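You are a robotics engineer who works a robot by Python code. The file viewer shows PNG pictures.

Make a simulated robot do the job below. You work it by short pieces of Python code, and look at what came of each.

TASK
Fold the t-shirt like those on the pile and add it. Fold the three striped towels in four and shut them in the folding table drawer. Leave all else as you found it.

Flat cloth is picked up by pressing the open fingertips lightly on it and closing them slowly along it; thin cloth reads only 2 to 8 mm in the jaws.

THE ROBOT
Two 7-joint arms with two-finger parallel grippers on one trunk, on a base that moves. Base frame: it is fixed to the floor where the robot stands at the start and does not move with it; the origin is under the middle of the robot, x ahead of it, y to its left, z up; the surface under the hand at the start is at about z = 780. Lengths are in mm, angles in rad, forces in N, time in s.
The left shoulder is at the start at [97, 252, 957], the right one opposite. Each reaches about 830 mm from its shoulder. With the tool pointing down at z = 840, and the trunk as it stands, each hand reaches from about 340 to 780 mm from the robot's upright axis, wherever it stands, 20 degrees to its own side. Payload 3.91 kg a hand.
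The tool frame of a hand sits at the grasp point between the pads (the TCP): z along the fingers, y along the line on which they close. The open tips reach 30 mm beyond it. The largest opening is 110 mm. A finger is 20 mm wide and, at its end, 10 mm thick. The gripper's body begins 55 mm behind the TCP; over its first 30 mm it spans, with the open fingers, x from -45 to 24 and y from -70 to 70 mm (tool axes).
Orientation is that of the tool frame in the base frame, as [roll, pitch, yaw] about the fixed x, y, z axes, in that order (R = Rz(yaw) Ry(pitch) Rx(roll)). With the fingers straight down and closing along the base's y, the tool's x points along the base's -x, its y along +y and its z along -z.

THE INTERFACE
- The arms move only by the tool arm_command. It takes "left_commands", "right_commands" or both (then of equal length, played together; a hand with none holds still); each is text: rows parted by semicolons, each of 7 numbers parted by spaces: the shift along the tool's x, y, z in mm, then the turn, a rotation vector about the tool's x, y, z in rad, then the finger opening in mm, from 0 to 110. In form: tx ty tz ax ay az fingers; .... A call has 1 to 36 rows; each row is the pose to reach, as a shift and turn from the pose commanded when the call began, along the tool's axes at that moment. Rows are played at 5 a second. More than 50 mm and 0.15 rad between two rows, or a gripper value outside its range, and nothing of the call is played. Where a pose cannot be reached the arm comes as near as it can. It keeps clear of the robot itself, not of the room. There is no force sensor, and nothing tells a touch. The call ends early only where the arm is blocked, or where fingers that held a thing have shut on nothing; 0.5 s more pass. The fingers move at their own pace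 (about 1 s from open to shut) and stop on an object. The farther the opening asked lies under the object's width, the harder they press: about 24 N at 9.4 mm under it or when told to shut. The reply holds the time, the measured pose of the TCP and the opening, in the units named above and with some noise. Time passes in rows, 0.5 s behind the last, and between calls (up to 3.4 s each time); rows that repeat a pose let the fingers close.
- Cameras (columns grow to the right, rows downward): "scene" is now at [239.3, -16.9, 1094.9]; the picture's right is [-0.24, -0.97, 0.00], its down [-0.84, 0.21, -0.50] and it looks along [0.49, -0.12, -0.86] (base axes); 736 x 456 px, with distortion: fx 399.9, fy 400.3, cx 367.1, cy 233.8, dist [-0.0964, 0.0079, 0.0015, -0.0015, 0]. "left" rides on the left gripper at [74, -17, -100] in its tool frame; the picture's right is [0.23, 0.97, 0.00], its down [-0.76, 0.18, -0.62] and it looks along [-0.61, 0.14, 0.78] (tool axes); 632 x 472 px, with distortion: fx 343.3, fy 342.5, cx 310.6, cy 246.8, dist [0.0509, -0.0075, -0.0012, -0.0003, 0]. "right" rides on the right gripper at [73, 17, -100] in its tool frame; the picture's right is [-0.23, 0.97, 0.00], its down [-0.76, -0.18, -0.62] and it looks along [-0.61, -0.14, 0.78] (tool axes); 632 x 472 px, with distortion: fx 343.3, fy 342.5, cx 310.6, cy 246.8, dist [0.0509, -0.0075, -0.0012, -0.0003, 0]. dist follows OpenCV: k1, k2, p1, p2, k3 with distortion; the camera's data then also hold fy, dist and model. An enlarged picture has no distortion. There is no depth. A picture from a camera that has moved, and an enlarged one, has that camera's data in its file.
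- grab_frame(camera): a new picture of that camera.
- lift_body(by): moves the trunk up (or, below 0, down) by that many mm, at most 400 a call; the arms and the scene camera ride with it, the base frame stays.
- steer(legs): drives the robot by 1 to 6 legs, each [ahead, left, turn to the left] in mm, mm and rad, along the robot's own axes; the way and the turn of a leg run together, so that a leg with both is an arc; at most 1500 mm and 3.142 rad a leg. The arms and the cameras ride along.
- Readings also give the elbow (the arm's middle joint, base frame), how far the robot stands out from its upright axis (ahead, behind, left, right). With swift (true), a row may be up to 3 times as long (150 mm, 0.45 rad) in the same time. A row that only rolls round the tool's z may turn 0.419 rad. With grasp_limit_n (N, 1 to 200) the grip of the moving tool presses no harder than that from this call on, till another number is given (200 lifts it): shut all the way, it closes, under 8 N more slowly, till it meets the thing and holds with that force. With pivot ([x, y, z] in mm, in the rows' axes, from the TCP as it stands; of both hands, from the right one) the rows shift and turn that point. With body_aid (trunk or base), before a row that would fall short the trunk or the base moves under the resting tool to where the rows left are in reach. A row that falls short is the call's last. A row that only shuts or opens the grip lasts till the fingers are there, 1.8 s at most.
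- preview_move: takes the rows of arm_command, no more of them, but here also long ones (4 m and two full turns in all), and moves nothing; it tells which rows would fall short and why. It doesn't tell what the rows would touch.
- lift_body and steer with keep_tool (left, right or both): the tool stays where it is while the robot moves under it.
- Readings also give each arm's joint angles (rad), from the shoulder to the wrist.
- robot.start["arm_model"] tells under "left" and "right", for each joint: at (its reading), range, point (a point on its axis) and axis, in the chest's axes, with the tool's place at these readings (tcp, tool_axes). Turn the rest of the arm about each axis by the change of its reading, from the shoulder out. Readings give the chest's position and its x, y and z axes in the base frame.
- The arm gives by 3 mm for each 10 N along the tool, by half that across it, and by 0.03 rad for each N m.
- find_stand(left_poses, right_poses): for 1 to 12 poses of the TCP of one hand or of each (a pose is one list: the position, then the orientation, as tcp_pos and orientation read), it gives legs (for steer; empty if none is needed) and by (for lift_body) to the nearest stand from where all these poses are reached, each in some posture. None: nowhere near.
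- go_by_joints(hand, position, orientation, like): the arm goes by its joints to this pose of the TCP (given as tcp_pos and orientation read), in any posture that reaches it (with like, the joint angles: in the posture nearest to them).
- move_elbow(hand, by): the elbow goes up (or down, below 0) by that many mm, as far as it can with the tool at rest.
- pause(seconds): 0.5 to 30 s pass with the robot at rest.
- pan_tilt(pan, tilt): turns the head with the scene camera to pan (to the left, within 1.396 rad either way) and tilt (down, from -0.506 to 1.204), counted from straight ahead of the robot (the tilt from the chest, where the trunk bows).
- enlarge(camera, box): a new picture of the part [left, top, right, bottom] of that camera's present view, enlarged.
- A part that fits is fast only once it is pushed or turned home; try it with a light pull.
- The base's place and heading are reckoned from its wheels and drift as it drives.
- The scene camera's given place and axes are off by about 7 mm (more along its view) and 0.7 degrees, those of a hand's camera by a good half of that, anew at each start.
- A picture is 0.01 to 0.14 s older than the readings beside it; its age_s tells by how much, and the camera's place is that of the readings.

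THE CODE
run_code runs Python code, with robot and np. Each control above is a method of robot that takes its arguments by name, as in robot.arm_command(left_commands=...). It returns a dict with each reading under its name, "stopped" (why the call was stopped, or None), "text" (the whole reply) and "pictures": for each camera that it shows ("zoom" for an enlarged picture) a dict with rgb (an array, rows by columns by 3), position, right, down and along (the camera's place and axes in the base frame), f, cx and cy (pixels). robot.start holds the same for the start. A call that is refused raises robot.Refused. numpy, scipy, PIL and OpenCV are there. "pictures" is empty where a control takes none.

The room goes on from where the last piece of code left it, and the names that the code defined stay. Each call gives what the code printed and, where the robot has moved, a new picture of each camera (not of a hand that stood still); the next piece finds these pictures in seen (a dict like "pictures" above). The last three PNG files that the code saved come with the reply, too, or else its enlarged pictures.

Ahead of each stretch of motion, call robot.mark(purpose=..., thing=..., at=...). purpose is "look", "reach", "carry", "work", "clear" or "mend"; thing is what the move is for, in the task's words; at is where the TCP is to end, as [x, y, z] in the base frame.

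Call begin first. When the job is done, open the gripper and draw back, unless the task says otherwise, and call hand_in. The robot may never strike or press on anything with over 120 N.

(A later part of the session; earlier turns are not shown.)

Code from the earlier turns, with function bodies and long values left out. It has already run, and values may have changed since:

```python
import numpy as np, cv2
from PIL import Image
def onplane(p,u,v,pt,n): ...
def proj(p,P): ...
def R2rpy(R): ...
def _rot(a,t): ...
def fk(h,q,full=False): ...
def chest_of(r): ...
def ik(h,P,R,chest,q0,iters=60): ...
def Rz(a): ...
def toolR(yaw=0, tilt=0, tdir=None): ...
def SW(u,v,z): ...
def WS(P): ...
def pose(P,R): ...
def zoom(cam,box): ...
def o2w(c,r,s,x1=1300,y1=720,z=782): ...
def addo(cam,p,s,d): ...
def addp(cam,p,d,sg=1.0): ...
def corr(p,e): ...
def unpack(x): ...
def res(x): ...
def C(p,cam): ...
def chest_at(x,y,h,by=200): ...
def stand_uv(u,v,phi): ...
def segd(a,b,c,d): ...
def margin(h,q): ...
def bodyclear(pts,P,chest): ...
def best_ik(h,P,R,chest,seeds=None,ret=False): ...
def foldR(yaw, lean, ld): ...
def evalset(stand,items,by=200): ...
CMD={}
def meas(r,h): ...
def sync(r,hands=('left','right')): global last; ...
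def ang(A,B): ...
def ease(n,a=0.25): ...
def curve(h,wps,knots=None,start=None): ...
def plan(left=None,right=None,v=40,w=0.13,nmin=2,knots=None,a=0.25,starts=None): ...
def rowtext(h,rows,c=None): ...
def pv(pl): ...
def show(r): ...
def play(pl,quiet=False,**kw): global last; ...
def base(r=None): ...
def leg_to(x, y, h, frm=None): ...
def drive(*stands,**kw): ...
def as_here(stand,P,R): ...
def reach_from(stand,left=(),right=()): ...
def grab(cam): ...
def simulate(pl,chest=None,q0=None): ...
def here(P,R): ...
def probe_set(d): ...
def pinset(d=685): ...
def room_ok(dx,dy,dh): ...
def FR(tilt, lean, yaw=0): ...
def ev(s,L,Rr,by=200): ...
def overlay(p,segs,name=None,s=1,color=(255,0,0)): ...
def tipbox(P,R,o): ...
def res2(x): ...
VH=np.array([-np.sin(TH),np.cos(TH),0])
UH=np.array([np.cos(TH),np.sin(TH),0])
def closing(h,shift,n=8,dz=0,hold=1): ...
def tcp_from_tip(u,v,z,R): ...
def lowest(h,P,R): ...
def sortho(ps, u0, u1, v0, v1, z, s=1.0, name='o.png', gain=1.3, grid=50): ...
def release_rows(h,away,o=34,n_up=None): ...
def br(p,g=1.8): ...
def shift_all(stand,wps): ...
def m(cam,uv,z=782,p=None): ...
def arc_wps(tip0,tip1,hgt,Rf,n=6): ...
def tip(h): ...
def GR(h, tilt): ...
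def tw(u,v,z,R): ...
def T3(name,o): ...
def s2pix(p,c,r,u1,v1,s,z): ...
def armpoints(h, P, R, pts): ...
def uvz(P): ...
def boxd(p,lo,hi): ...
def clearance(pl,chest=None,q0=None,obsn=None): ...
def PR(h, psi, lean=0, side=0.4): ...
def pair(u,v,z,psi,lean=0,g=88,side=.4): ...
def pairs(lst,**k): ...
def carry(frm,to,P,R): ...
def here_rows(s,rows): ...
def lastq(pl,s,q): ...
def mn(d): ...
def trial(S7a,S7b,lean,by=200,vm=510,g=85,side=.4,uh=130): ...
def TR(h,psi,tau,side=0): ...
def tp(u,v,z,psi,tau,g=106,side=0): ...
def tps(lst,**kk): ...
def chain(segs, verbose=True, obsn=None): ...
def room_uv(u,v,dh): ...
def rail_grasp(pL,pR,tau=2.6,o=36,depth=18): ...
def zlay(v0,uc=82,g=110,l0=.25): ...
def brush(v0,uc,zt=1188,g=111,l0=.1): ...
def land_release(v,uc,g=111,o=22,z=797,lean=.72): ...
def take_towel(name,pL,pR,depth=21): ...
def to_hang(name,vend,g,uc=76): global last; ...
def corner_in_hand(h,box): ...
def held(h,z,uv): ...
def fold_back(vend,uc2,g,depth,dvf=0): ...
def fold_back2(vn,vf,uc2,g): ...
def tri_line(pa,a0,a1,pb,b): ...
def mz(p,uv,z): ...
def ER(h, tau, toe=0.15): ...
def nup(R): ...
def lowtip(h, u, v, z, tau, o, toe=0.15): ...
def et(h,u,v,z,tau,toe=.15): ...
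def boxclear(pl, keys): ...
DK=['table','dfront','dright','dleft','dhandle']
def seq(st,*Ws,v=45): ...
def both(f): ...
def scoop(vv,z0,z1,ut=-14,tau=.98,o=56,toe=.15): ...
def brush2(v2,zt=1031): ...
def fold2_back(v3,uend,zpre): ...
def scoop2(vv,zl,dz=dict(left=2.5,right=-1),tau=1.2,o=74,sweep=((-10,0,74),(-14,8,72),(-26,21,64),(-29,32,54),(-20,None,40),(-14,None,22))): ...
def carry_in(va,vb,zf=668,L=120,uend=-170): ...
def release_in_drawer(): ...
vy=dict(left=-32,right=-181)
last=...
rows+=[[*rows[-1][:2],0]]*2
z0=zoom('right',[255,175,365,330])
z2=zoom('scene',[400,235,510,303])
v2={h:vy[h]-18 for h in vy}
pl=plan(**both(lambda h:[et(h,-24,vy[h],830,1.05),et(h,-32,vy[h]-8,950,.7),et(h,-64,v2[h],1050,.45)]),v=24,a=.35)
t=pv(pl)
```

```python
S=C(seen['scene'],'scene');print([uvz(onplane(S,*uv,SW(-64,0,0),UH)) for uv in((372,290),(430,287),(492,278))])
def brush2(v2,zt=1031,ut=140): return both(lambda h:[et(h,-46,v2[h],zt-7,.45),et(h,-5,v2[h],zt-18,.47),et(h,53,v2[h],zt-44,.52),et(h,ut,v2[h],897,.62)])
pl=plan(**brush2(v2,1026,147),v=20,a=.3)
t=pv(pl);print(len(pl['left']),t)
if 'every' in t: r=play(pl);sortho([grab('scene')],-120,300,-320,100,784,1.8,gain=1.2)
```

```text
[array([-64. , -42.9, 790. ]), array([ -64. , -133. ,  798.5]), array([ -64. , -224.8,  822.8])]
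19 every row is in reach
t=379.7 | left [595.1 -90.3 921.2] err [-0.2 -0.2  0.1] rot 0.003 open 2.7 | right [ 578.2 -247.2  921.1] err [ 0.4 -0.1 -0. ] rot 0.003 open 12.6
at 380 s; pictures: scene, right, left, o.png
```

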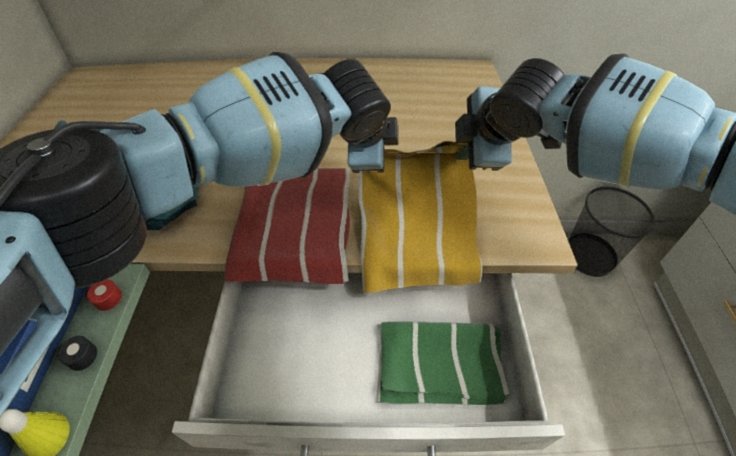

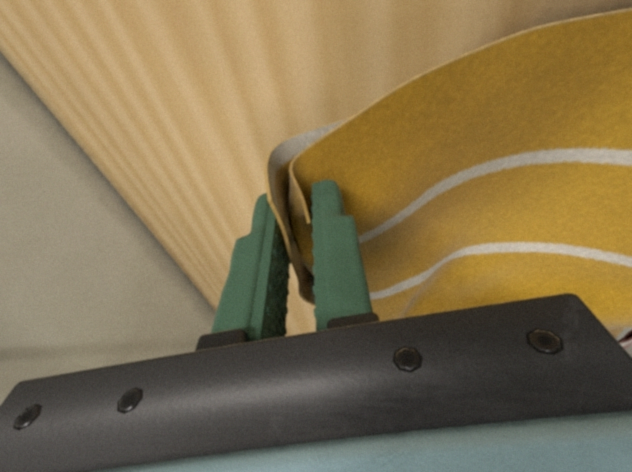

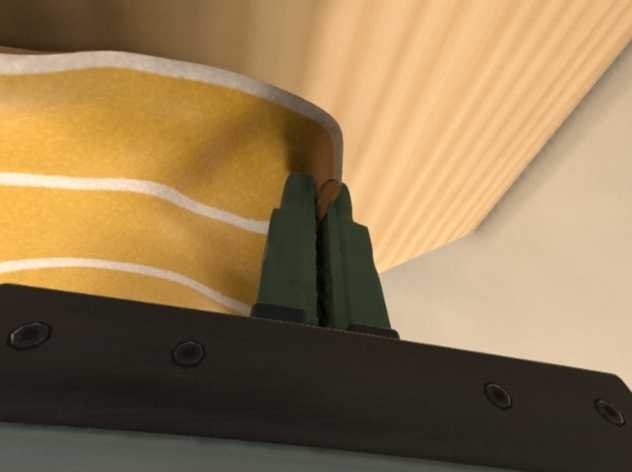

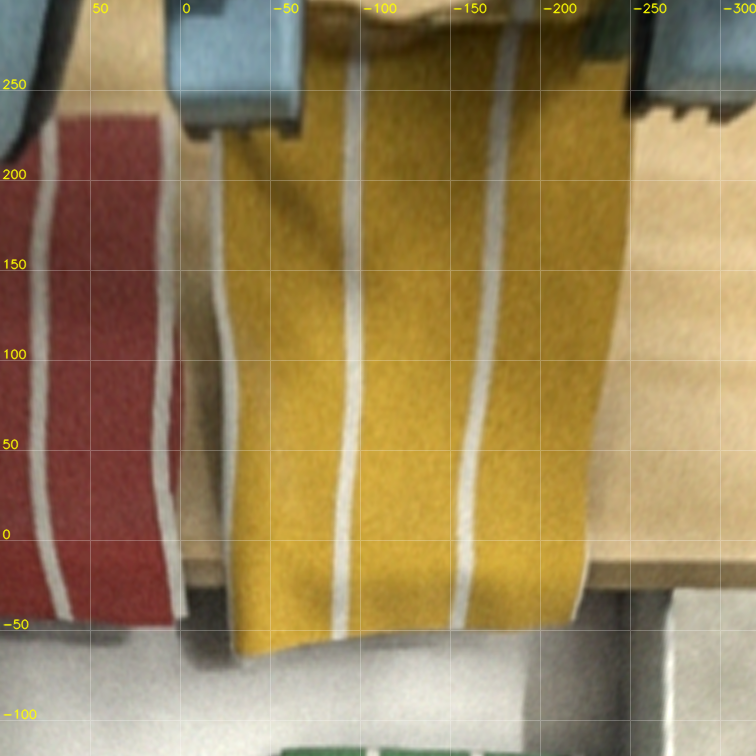

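```python
import inspect
print(tip('left'),tip('right'))
```

```text
[612.  -96.5 897. ] [ 595.5 -244.6  897. ]
at 380 s; pictures: none, as the robot has not moved
```

```python
ps=grab('scene')
from PIL import Image
Image.fromarray(ps['rgb']).resize((1472,912),Image.LANCZOS).save('s.png')
sortho([ps],-300,300,-350,300,784,1.5,name='o.png')
print(uvz(tip('left')),uvz(tip('right')))
```

```text
[147. -50. 897.] [ 147. -199.  897.]
at 380 s; pictures: s.png, o.png
```

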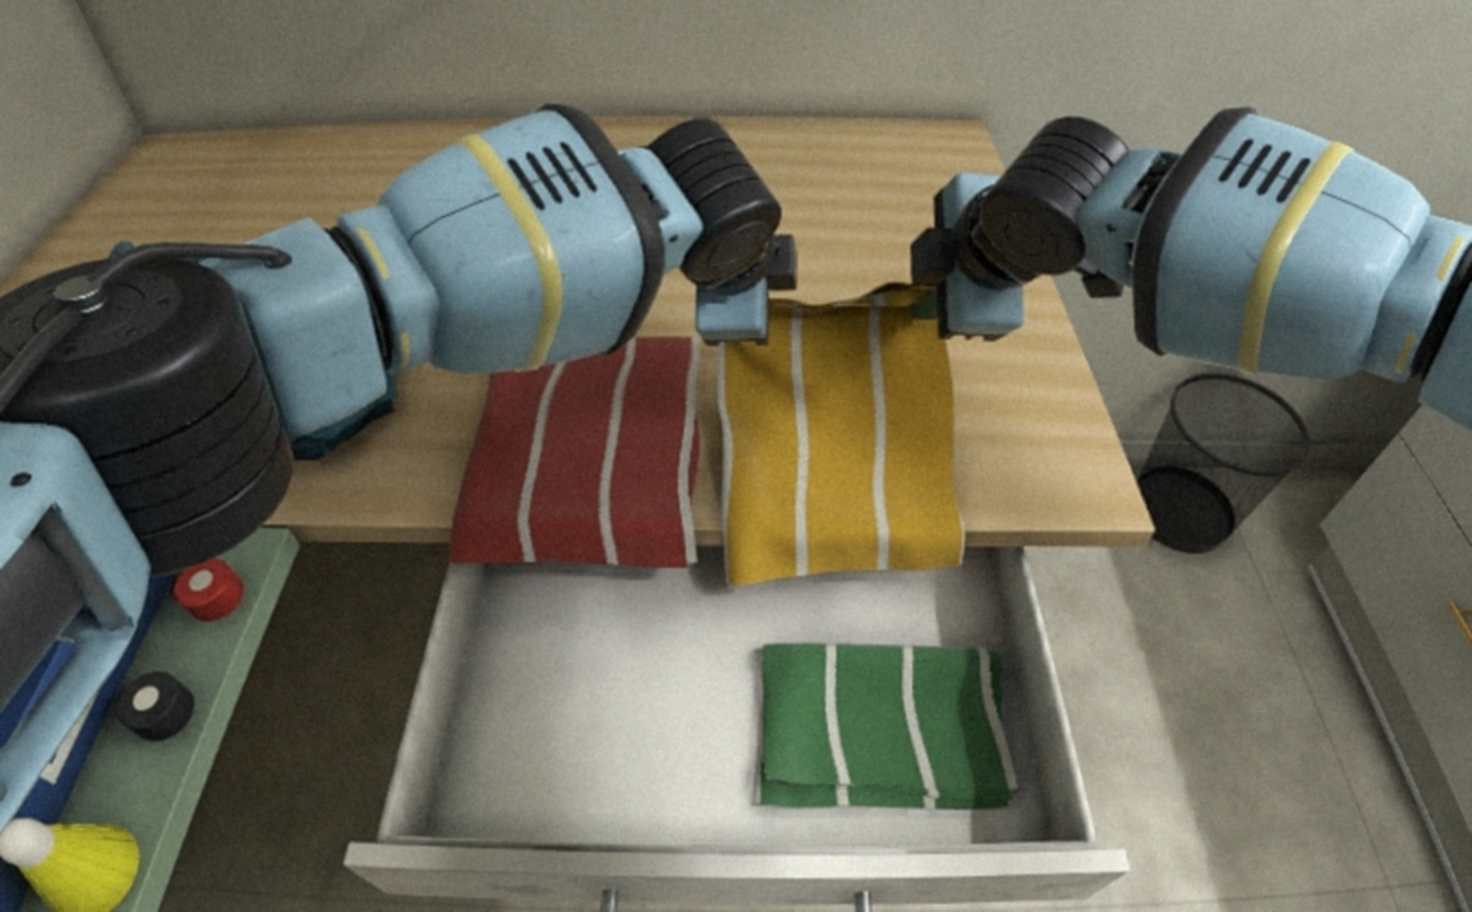

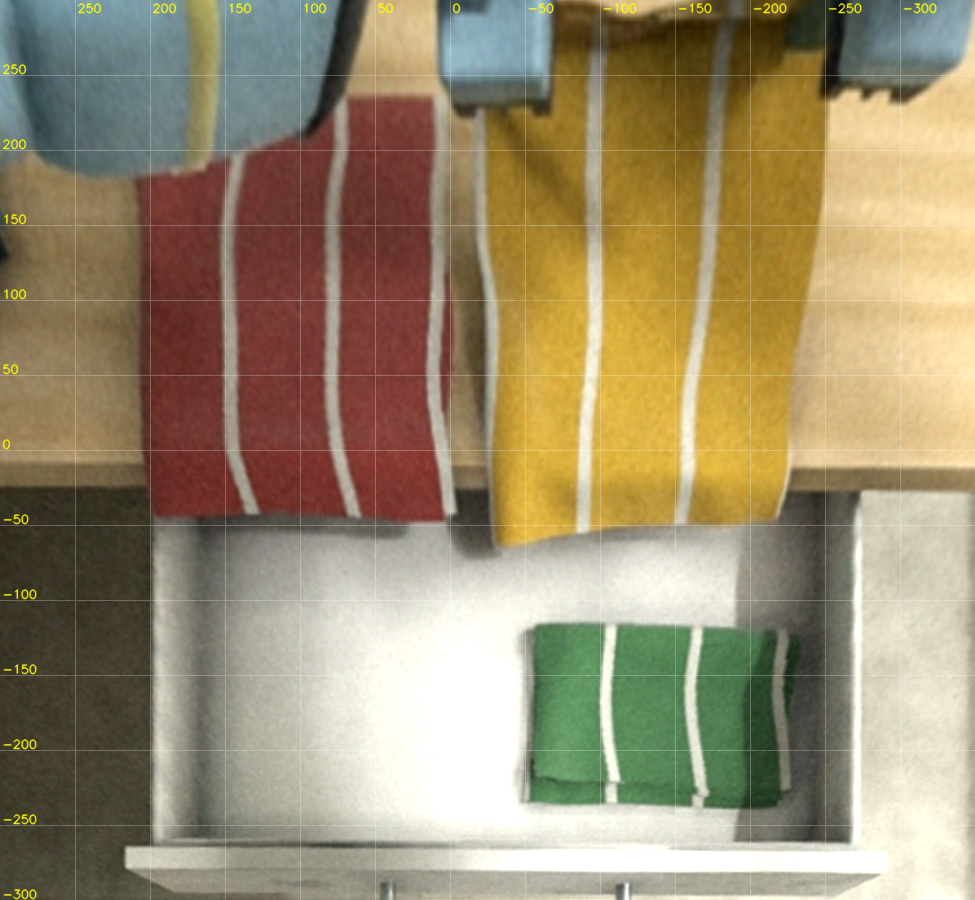

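```python
robot.mark(purpose='work',thing='yellow striped towel',at=[float(x) for x in et('left',164,-50,897,.62)[0]])
pl=plan(left=[et('left',164,-50,897,.62)],right=[et('right',150,-199,897,.62)],v=10,a=.3)
print(pv(pl))
r=play(pl)
ps=grab('scene')
sortho([ps],-150,300,-300,250,784,1.8,name='o.png')
print(uvz(tip('left')),uvz(tip('right')),uvz(np.array(r['left_elbow'])),r['text'][:400])
```

```text
every row is in reach
t=380.6 | left [611.5 -91.9 920.8] err [-0.7  0.1 -0.3] rot 0.003 open 2.7 | right [ 580.9 -247.3  921.3] err [0.1 0.1 0.2] rot 0.003 open 12.6 
[164. -50. 897.] [ 150. -199.  897.] [-203.6  170.9 1115.9] time_s: 380.6
left_tcp_pos: [611.5, -91.9, 920.8]
left_orientation: [2.517, 0.12, 1.37]
left_opening: 2.7
left_joint angles: [1.881, -0.019, -1.644, 0.733, 1.166, -0.897, -0.705]
left_elbow: [288.0, 161.9, 1115.9]
right_tcp_pos: [580.9, -247.3, 921.3]
right_orientation: [-2.517, 0.12, -1.592]
right_opening: 12.6
right_joint angles: [1.941, 0.433, -1.737, 1.159, 1.223, -0.827, -0.719]
right_elbow:
at 381 s; pictures: scene, left, o.png
```

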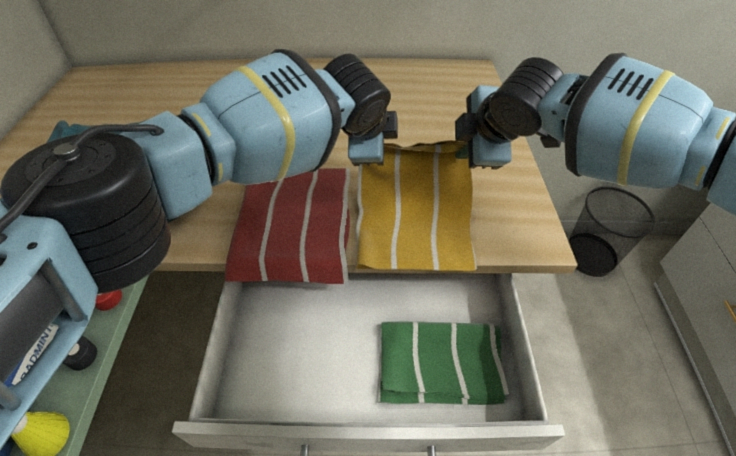

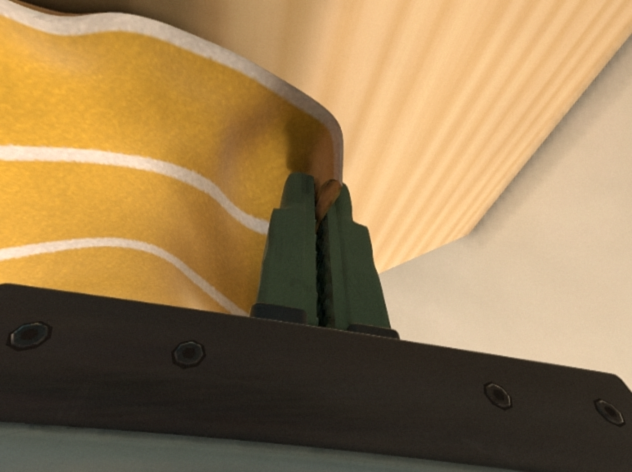

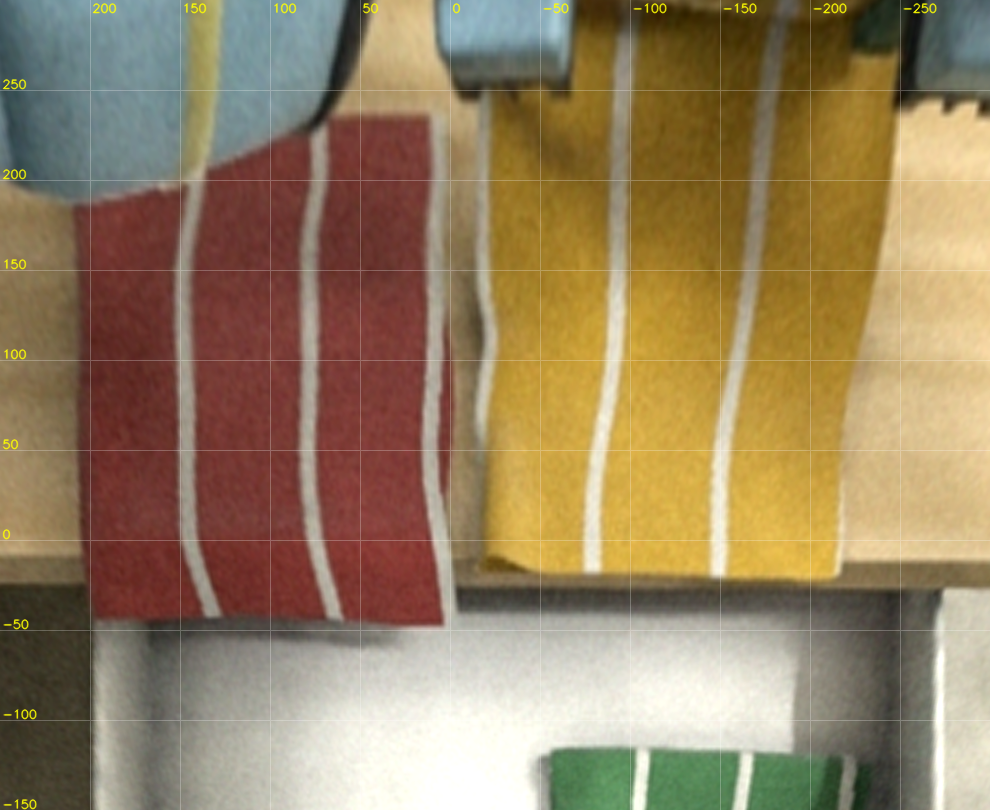

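```python
z=zoom('scene',[340,215,490,295])
Image.fromarray(z['rgb']).save('z.png')
pr=grab('right');Image.fromarray(pr['rgb']).save('r.png')
print(uvz(np.array(ps['position'])))
```

```text
[-403.3  -38.4 1323.5]
at 381 s; pictures: z.png, r.png
```

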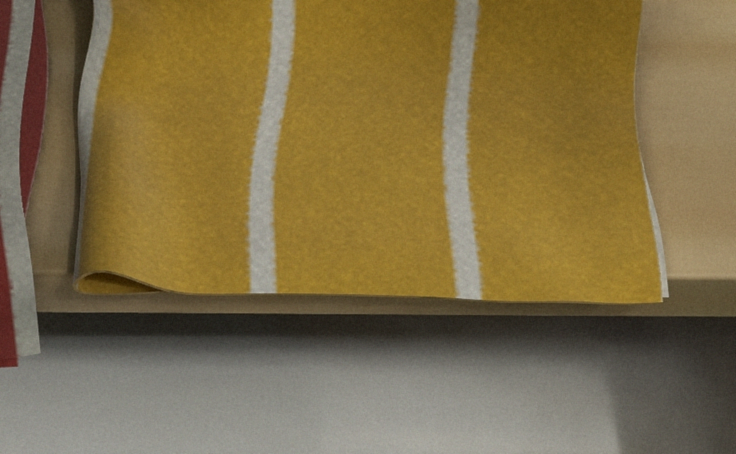

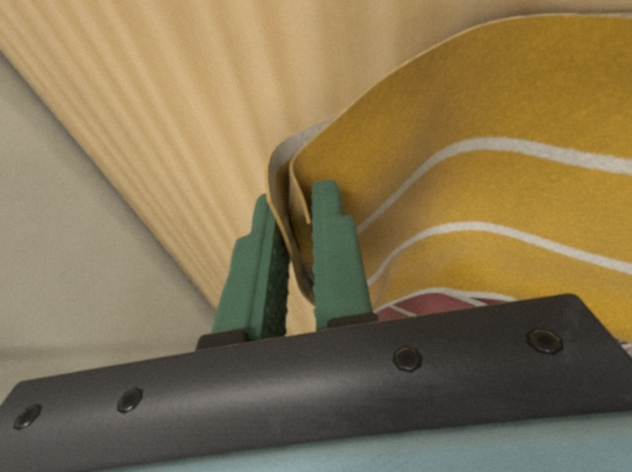

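```python
v2={'left':-50,'right':-199}
pl=plan(**both(lambda h:[et(h,95,v2[h],965,.57),et(h,10,v2[h],1022,.5),et(h,-58,v2[h],1040,.45)]),v=26,a=.3)
print(pv(pl),len(pl['left']))
robot.mark(purpose='mend',thing='yellow striped towel',at=[float(x) for x in et('left',-58,-50,1040,.45)[0]])
r=play(pl)
print(uvz(np.array(r['left_elbow'])),uvz(np.array(r['right_elbow'])))
z=zoom('scene',[280,150,560,330])
Image.fromarray(z['rgb']).save('z.png')
```

```text
every row is in reach 14
t=384.0 | left [ 396.1  -67.6 1066.3] err [ 0.2  0.3 -0.4] rot 0.004 open 2.7 | right [ 378.3 -225.1 1066.8] err [-0.1 -0.2  0.1] rot 0.007 open 12.4 
[-213.4  285.7 1219.1] [-287.8 -510.4 1224. ]
at 384 s; pictures: scene, right, left, z.png
```

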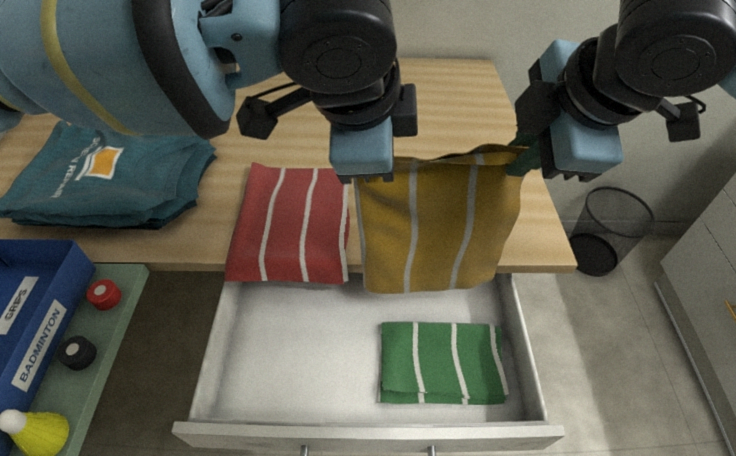

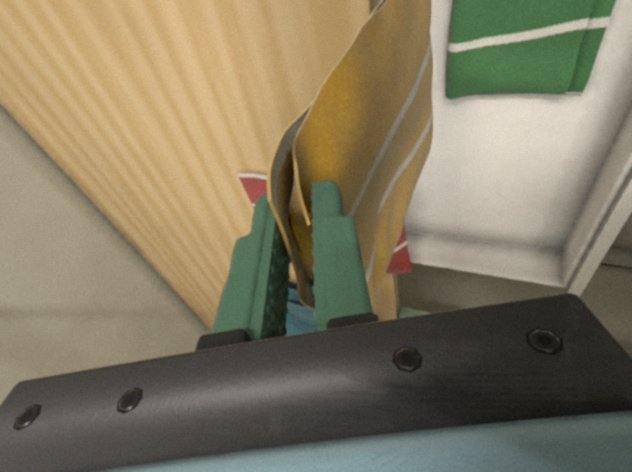

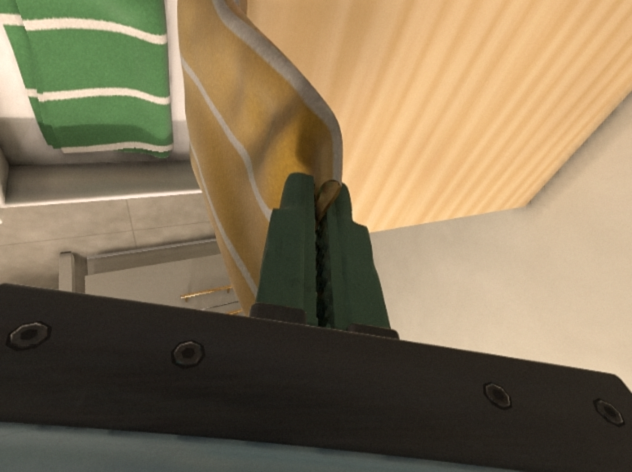

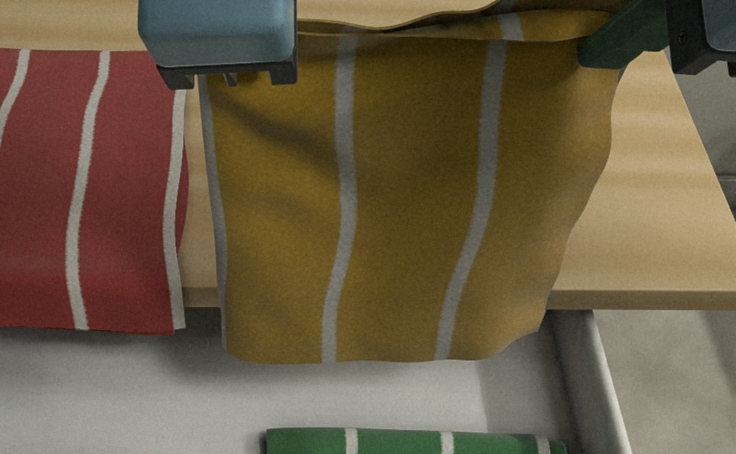

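```python
pl=plan(**brush2(v2,1028,134),v=22,a=.3)
print(pv(pl),len(pl['left']))
robot.mark(purpose='work',thing='yellow striped towel',at=[float(x) for x in et('left',134,-50,897,.62)[0]])
r=play(pl)
ps=grab('scene')
sortho([ps],-150,300,-300,250,784,1.8,name='o.png')
z=zoom('scene',[340,215,490,310])
Image.fromarray(z['rgb']).save('z.png')
```

```text
every row is in reach 15
t=389.2 | left [582.2 -88.7 920.8] err [-0.2 -0.  -0.3] rot 0.003 open 2.7 | right [ 564.9 -245.8  921.6] err [-0.  -0.1  0.5] rot 0.002 open 12.6
at 389 s; pictures: scene, right, left, o.png, z.png
```

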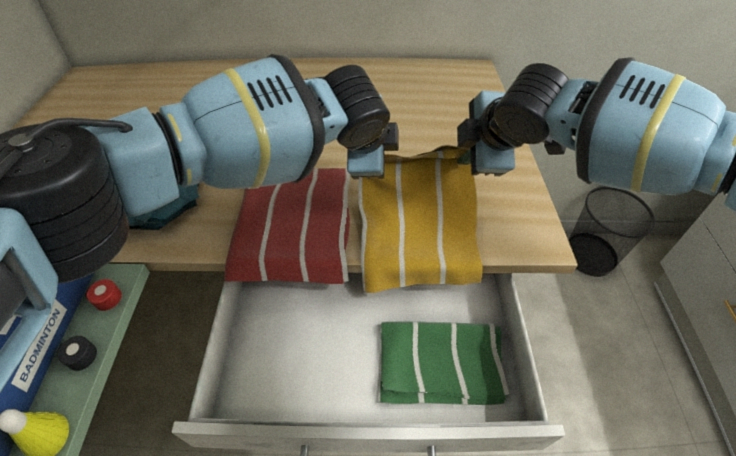

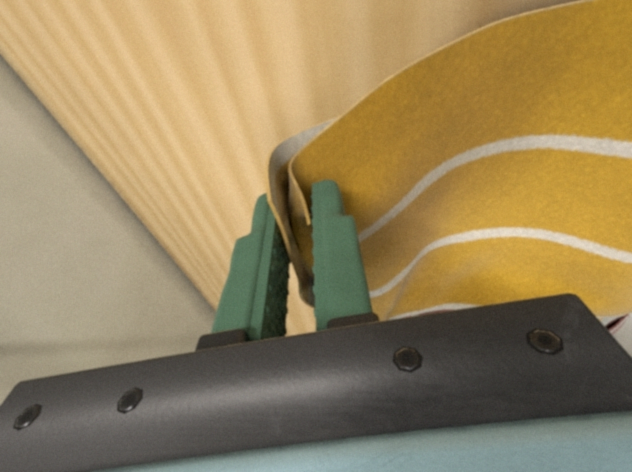

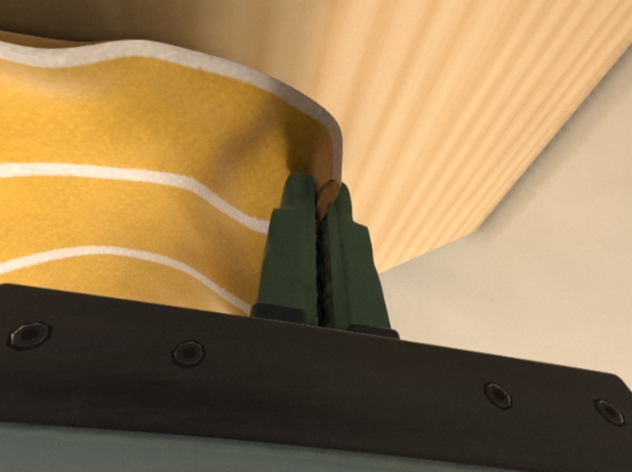

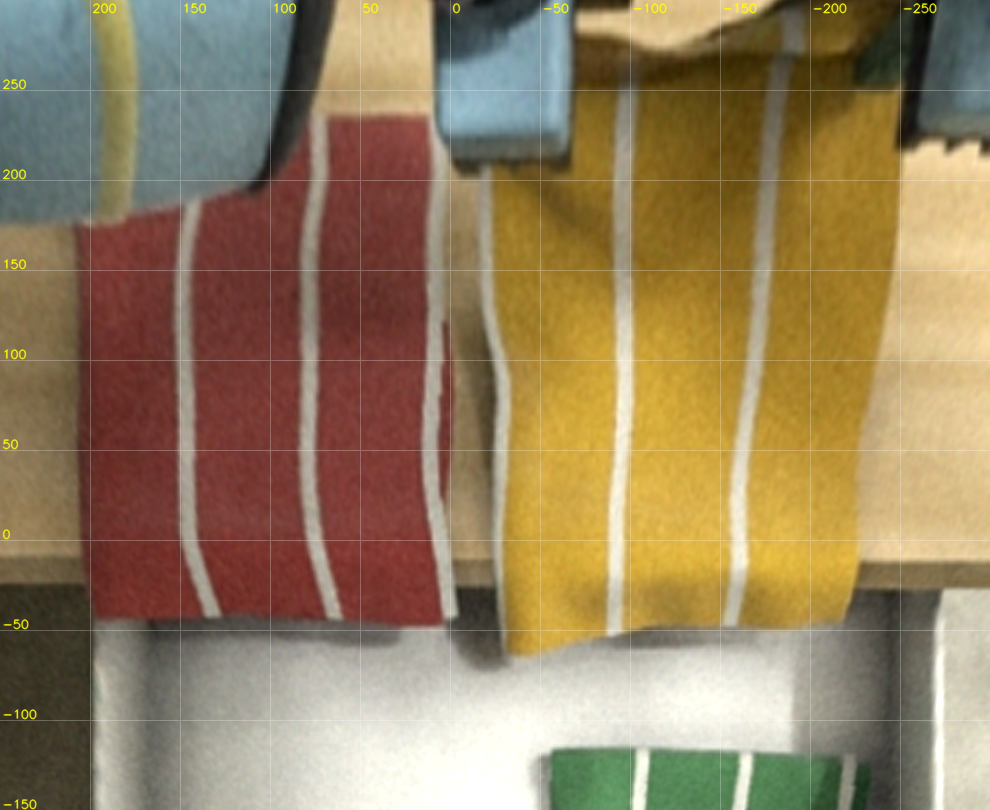

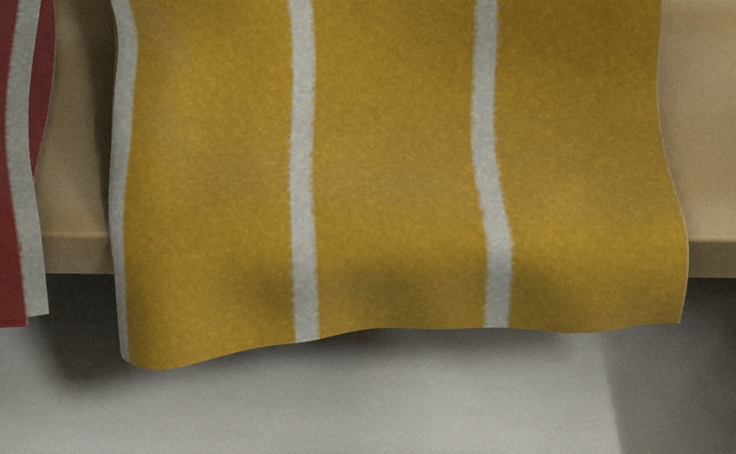

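```python
def fold2_back(v3,uend,zpre):
    if not isinstance(uend,dict): uend=dict(left=uend,right=uend)
    p1=plan(**both(lambda h:[et(h,uend[h]+100,v3[h],868,.7),et(h,uend[h]+35,v3[h],822,.82),et(h,uend[h],v3[h],799,.9)]),v=20,a=.3)
    out={}
    for h in p1:
        out[h]=p1[h]+[list(lowtip(h,uend[h]-du,v3[h],z,tau,o)) for du,z,tau,o in((1,798,.9,16 if h=='left' else 20),(4,798,.91,28),(16,798,.93,38),(32,794,.95,48),(44,780,.97,56),(48,zpre[h]+4,.98,58),(48,zpre[h],.98,58))]
    return out,len(p1['left'])
v3={'left':-49,'right':-198}
pl,n=fold2_back(v3,dict(left=-23,right=-18),dict(left=752,right=748))
print(pv(pl),n,len(pl['left']))
robot.mark(purpose='work',thing='yellow striped towel',at=[float(x) for x in pl['left'][n-1][0]])
r=play({h:pl[h][:n] for h in pl})
ps=grab('scene')
sortho([ps],-150,300,-300,250,784,1.8,name='o.png')
```

```text
every row is in reach 13 20
t=392.4 | left [419.9 -69.6 816.9] err [-0.6  0.  -0.5] rot 0.005 open 2.7 | right [ 408.1 -227.3  817.5] err [ 0.1 -0.1  0.1] rot 0.007 open 12.6
at 393 s; pictures: scene, right, left, o.png
```

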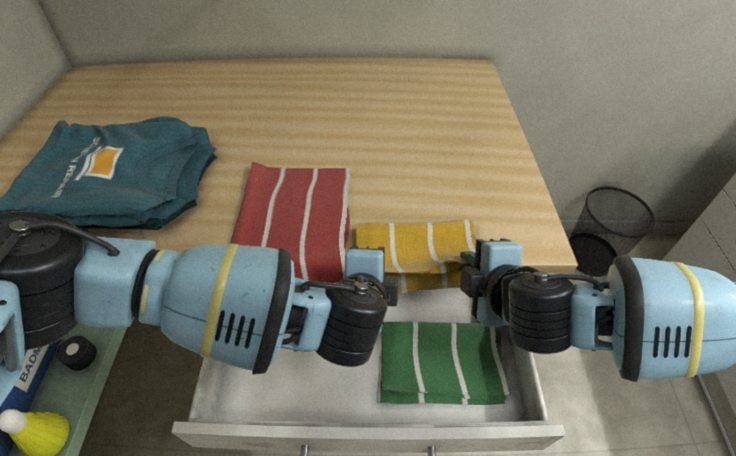

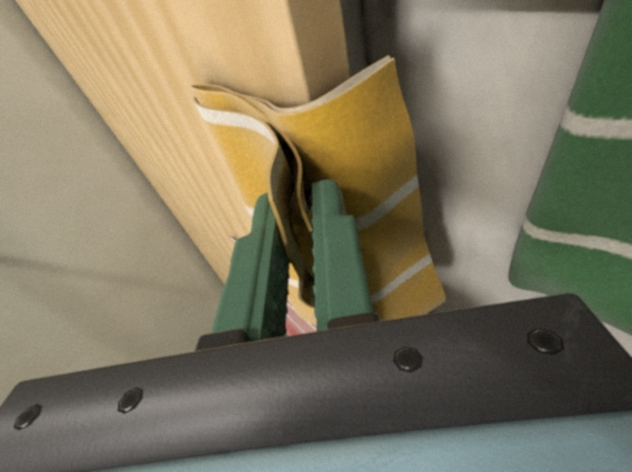

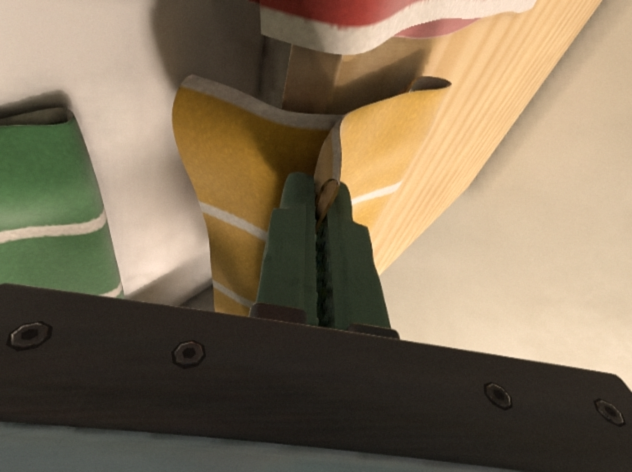

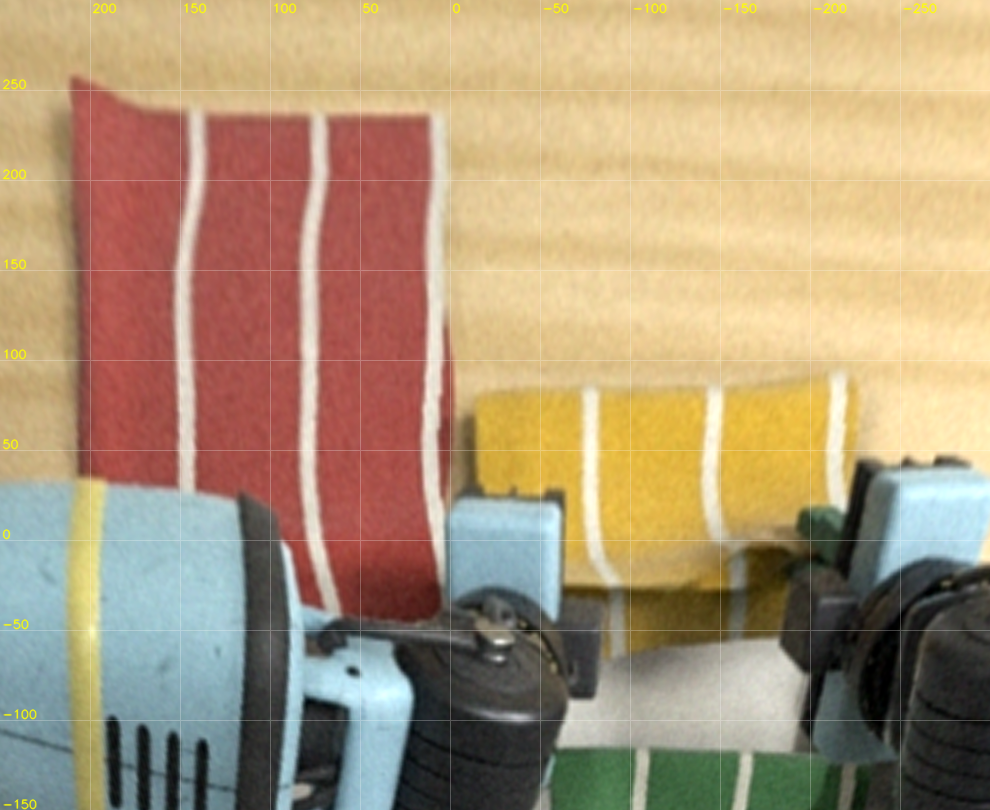

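```python
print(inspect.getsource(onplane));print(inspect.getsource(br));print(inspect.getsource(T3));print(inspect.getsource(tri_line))
pL=grab('left');pR=grab('right')
def onv(p,px,v):
    o,d=br(p,*px) if False else (None,None)
```

```text
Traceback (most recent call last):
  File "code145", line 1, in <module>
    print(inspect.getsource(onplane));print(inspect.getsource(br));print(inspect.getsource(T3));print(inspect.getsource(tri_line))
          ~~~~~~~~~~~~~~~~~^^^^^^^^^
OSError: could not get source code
at 393 s; pictures: none, as the robot has not moved
```

```python
pL=grab('left');pR=grab('right')
def onv(p,px,v): return uvz(onplane(p,*px,SW(0,v,0),VH))
for v in(-215,-222,-230): print('R corner',onv(pR,(392,57),v),'R at edge',onv(pR,(305,106),v),'fold',onv(pR,(193,87),v))
for v in(-20,-28,-35): print('L corner',onv(pL,(188,78),v),'L at edge',onv(pL,(300,114),v),'fold',onv(pL,(450,82),v))
print('stripe R1 end', uvz(T3('a',[(pR,417,183),(ps,*[446,288])])))
Image.fromarray(zoom('scene',[370,240,480,310])['rgb']).save('z.png')
```

```text
R corner [  14.6 -215.   701.2] R at edge [  21.4 -215.   758.1] fold [ 114.6 -215.   775.3]
R corner [   2.7 -222.   714.8] R at edge [   9.  -222.   766.6] fold [  93.8 -222.   782.3]
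R corner [ -10.8 -230.   730.3] R at edge [  -5.3 -230.   776.2] fold [  70.  -230.   790.2]
L corner [-42.6 -20.  747.9] L at edge [-21.8 -20.  783.4] fold [ 89.4 -20.  798.3]
L corner [-31.7 -28.  733.3] L at edge [ -8.  -28.  773.7] fold [118.6 -28.  790.7]
L corner [-22.1 -35.  720.5] L at edge [  4.1 -35.  765.2] fold [144.1 -35.  784. ]
a [ -26.7 -171.9] 735 [1.1, 1.1]
stripe R1 end [ -26.7 -171.9  735.2]
at 393 s; pictures: z.png
```

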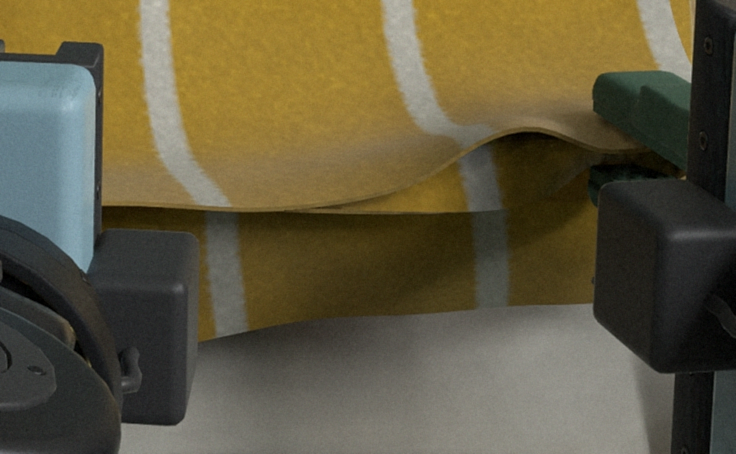

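```python
ue=dict(left=-31,right=-26);zpre=dict(left=748,right=746)
pl={h:[list(et(h,ue[h],v3[h],797,.9))+[0]]+[list(lowtip(h,ue[h]-du,v3[h],z,tau,o)) for du,z,tau,o in((1,796,.9,16 if h=='left' else 20),(4,795,.91,28),(16,794,.93,38),(32,790,.96,48),(44,776,1.0,58),(48,zpre[h]+6,1.04,64),(46,zpre[h],1.06,66))] for h in ue}
print(pv(pl),boxclear(pl,DK))
robot.mark(purpose='clear',thing='yellow striped towel',at=[float(x) for x in pl['left'][-1][0]])
r=play(pl)
ps=grab('scene')
sortho([ps],-150,300,-300,250,784,1.8,name='o.png')
print(uvz(np.array(r['left_elbow'])),uvz(np.array(r['right_elbow'])))
```

```text
every row is in reach {'r:table': 23}
t=395.2 | left [379.7 -65.1 791.2] err [-0.6  0.  -0.1] rot 0.005 open 67.0 | right [ 367.6 -222.7  790. ] err [-0.1 -0.   0.7] rot 0.004 open 64.4 
[-234.7  261.1 1015.9] [-313.7 -501.3 1013.2]
at 395 s; pictures: scene, right, left, o.png
```

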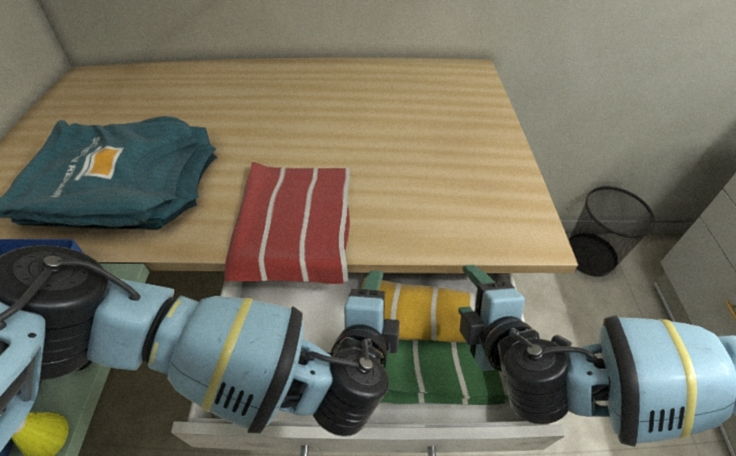

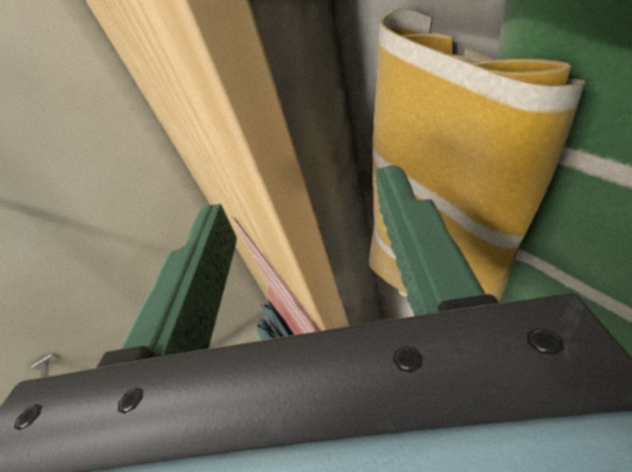

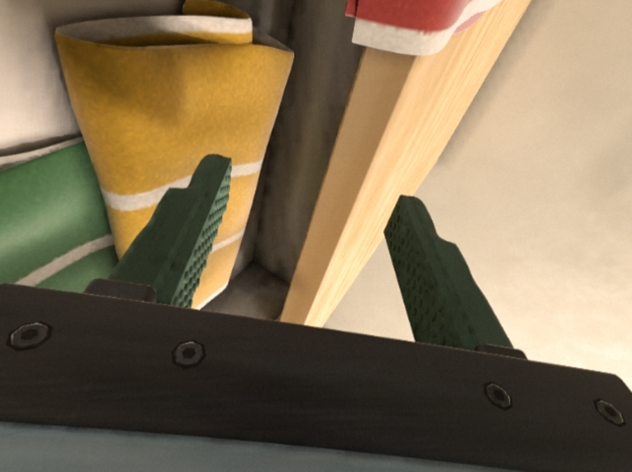

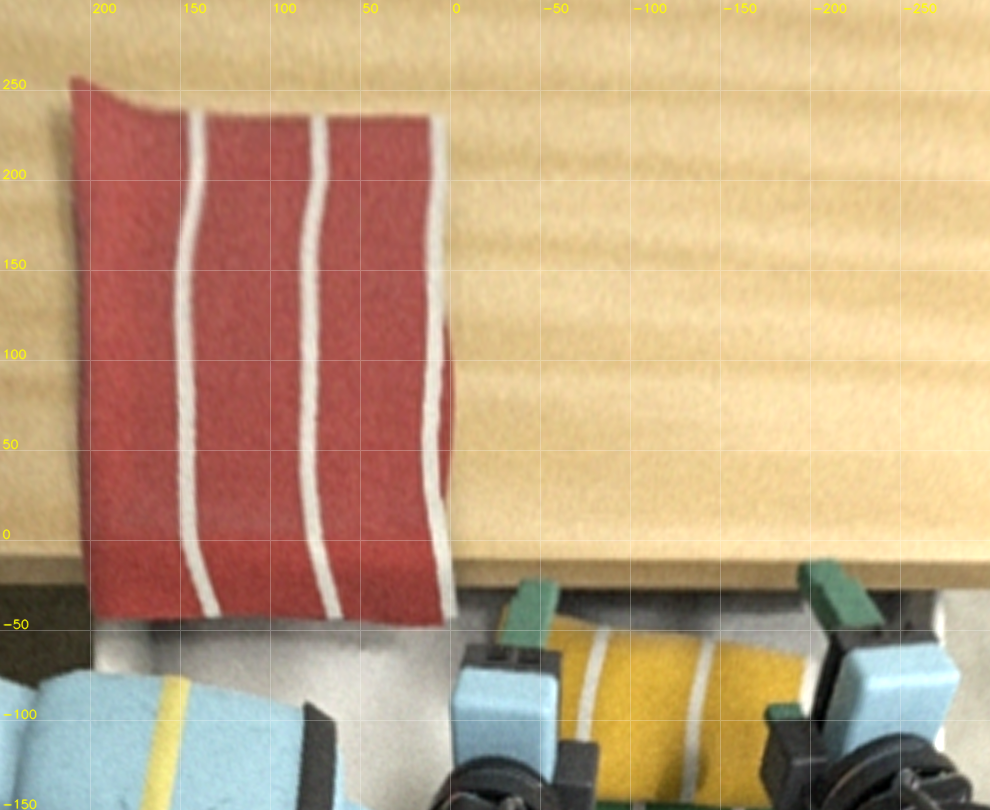

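```python
zr=zoom('right',[350,0,610,195]);Image.fromarray(br(zr,1.2)).save('zr.png')
zl=zoom('left',[40,0,310,200]);Image.fromarray(br(zl,1.3)).save('zl.png')
zs=zoom('scene',[340,255,530,410]);Image.fromarray(br(zs,1.5)).save('zs.png')
```

```text
at 396 s; pictures: zr.png, zl.png, zs.png
```

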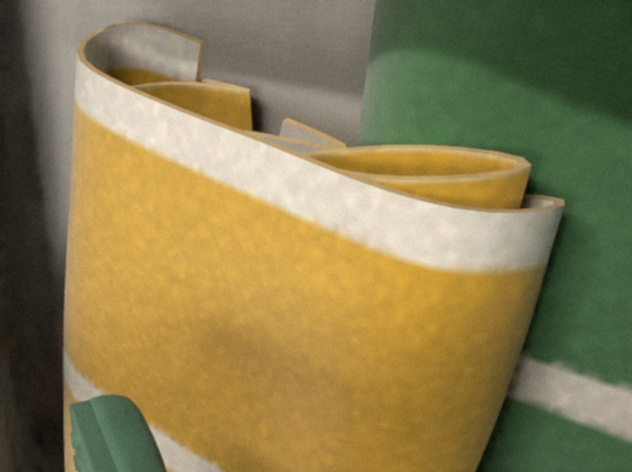

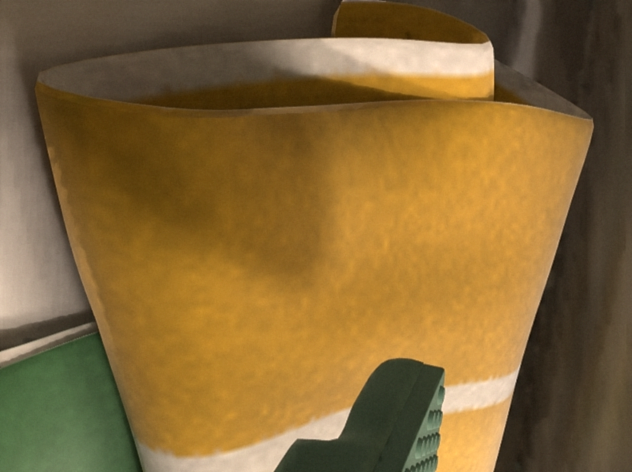

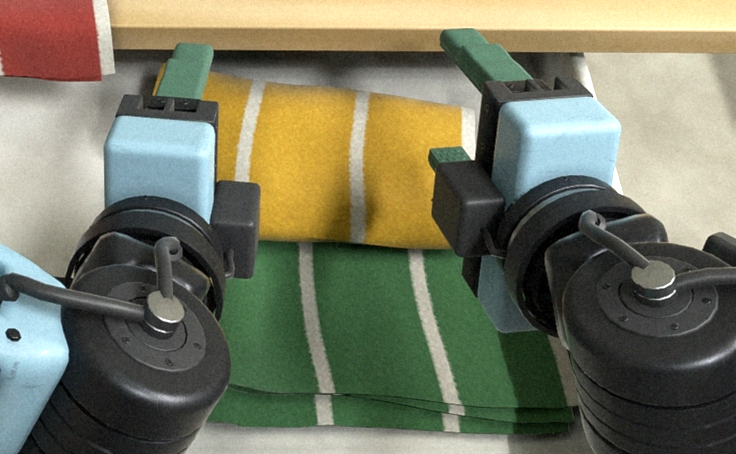

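```python
pL=grab('left');pR=grab('right');ps=grab('scene')
ZS=C(zs,'scene');ZL=C(zl,'left');ZR=C(zr,'right')
T3('stripe2 near',[(ZS,358,243),(pR,519,243)])
T3('stripe2 far',[(ZS,364,91),(pR,374,158)])
T3('stripe1 near',[(ZS,240,240),(pL,104,200)]) 
T3('stripe1 far',[(ZS,259,82),(pL,262,168)])
T3('stripe2 far L',[(ZS,364,91),(pL,243,237)])
T3('stripe1 far R',[(ZS,259,82),(pR,372,240)])
T3('right far',[(ZS,470,108),(ZR,77,80)])
T3('left far',[(ZS,162,64),(ZL,592,120)])
for v in (-15,-25,-35): print(v,'L near',onv(ZL,(38,82),v),'L far',onv(ZL,(592,120),v),'inner far',onv(ZL,(492,45),v),'end',onv(ZL,(340,3),v))
for v in (-225,-235,-245): print(v,'R near',onv(ZR,(563,201),v),'R inner',onv(ZR,(528,163),v),'R far',onv(ZR,(77,55),v),'end',onv(ZR,(201,42),v))
print(uvz(np.array(pL['position'])),uvz(np.array(pR['position'])))
Image.fromarray(br(pL,1.3)).resize((1264,944),Image.LANCZOS).save('l.png');Image.fromarray(br(pR,1.2)).resize((1264,944),Image.LANCZOS).save('r.png')
```

```text
stripe2 near [-103.  -148.7] 691 [0.6, 0.6]
stripe2 far [  -4.1 -160.7] 701 [2.4, 2.4]
stripe1 near [-100.8  -77.5] 698 [3.0, 3.0]
stripe1 far [ -6.3 -92.3] 719 [0.3, 0.3]
stripe2 far L [  -8.7 -159.3] 713 [0.6, 0.6]
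stripe1 far R [ -5.9 -91.9] 713 [3.0, 3.0]
right far [ -10.3 -230.2] 693 [0.9, 0.9]
left far [ 10.4 -29.2] 716 [2.0, 2.0]
-15 L near [-95.3 -15.  691.9] L far [-23.  -15.  735.7] inner far [-10. -15. 703.] end [-24.5 -15.  677. ]
-25 L near [-81.6 -25.  668.4] L far [  4.4 -25.  720.5] inner far [ 20.  -25.  681.6] end [  2.7 -25.  650.6]
-35 L near [-67.8 -35.  644.9] L far [ 31.9 -35.  705.3] inner far [ 50.  -35.  660.1] end [ 29.9 -35.  624.2]
-225 R near [-104.7 -225.   686.1] R inner [ -94.8 -225.   678.6] R far [  13.1 -225.   673.3] end [ -10.1 -225.   658.1]
-235 R near [-113.5 -235.   704.8] R inner [-105.1 -235.   698.3] R far [ -13.1 -235.   693.8] end [ -32.9 -235.   680.9]
-245 R near [-122.3 -245.   723.4] R inner [-115.3 -245.   718.1] R far [ -39.3 -245.   714.4] end [ -55.7 -245.   703.7]
[-167.3   37.5  815.4] [-164.2 -292.6  812.3]
at 396 s; pictures: l.png, r.png
```

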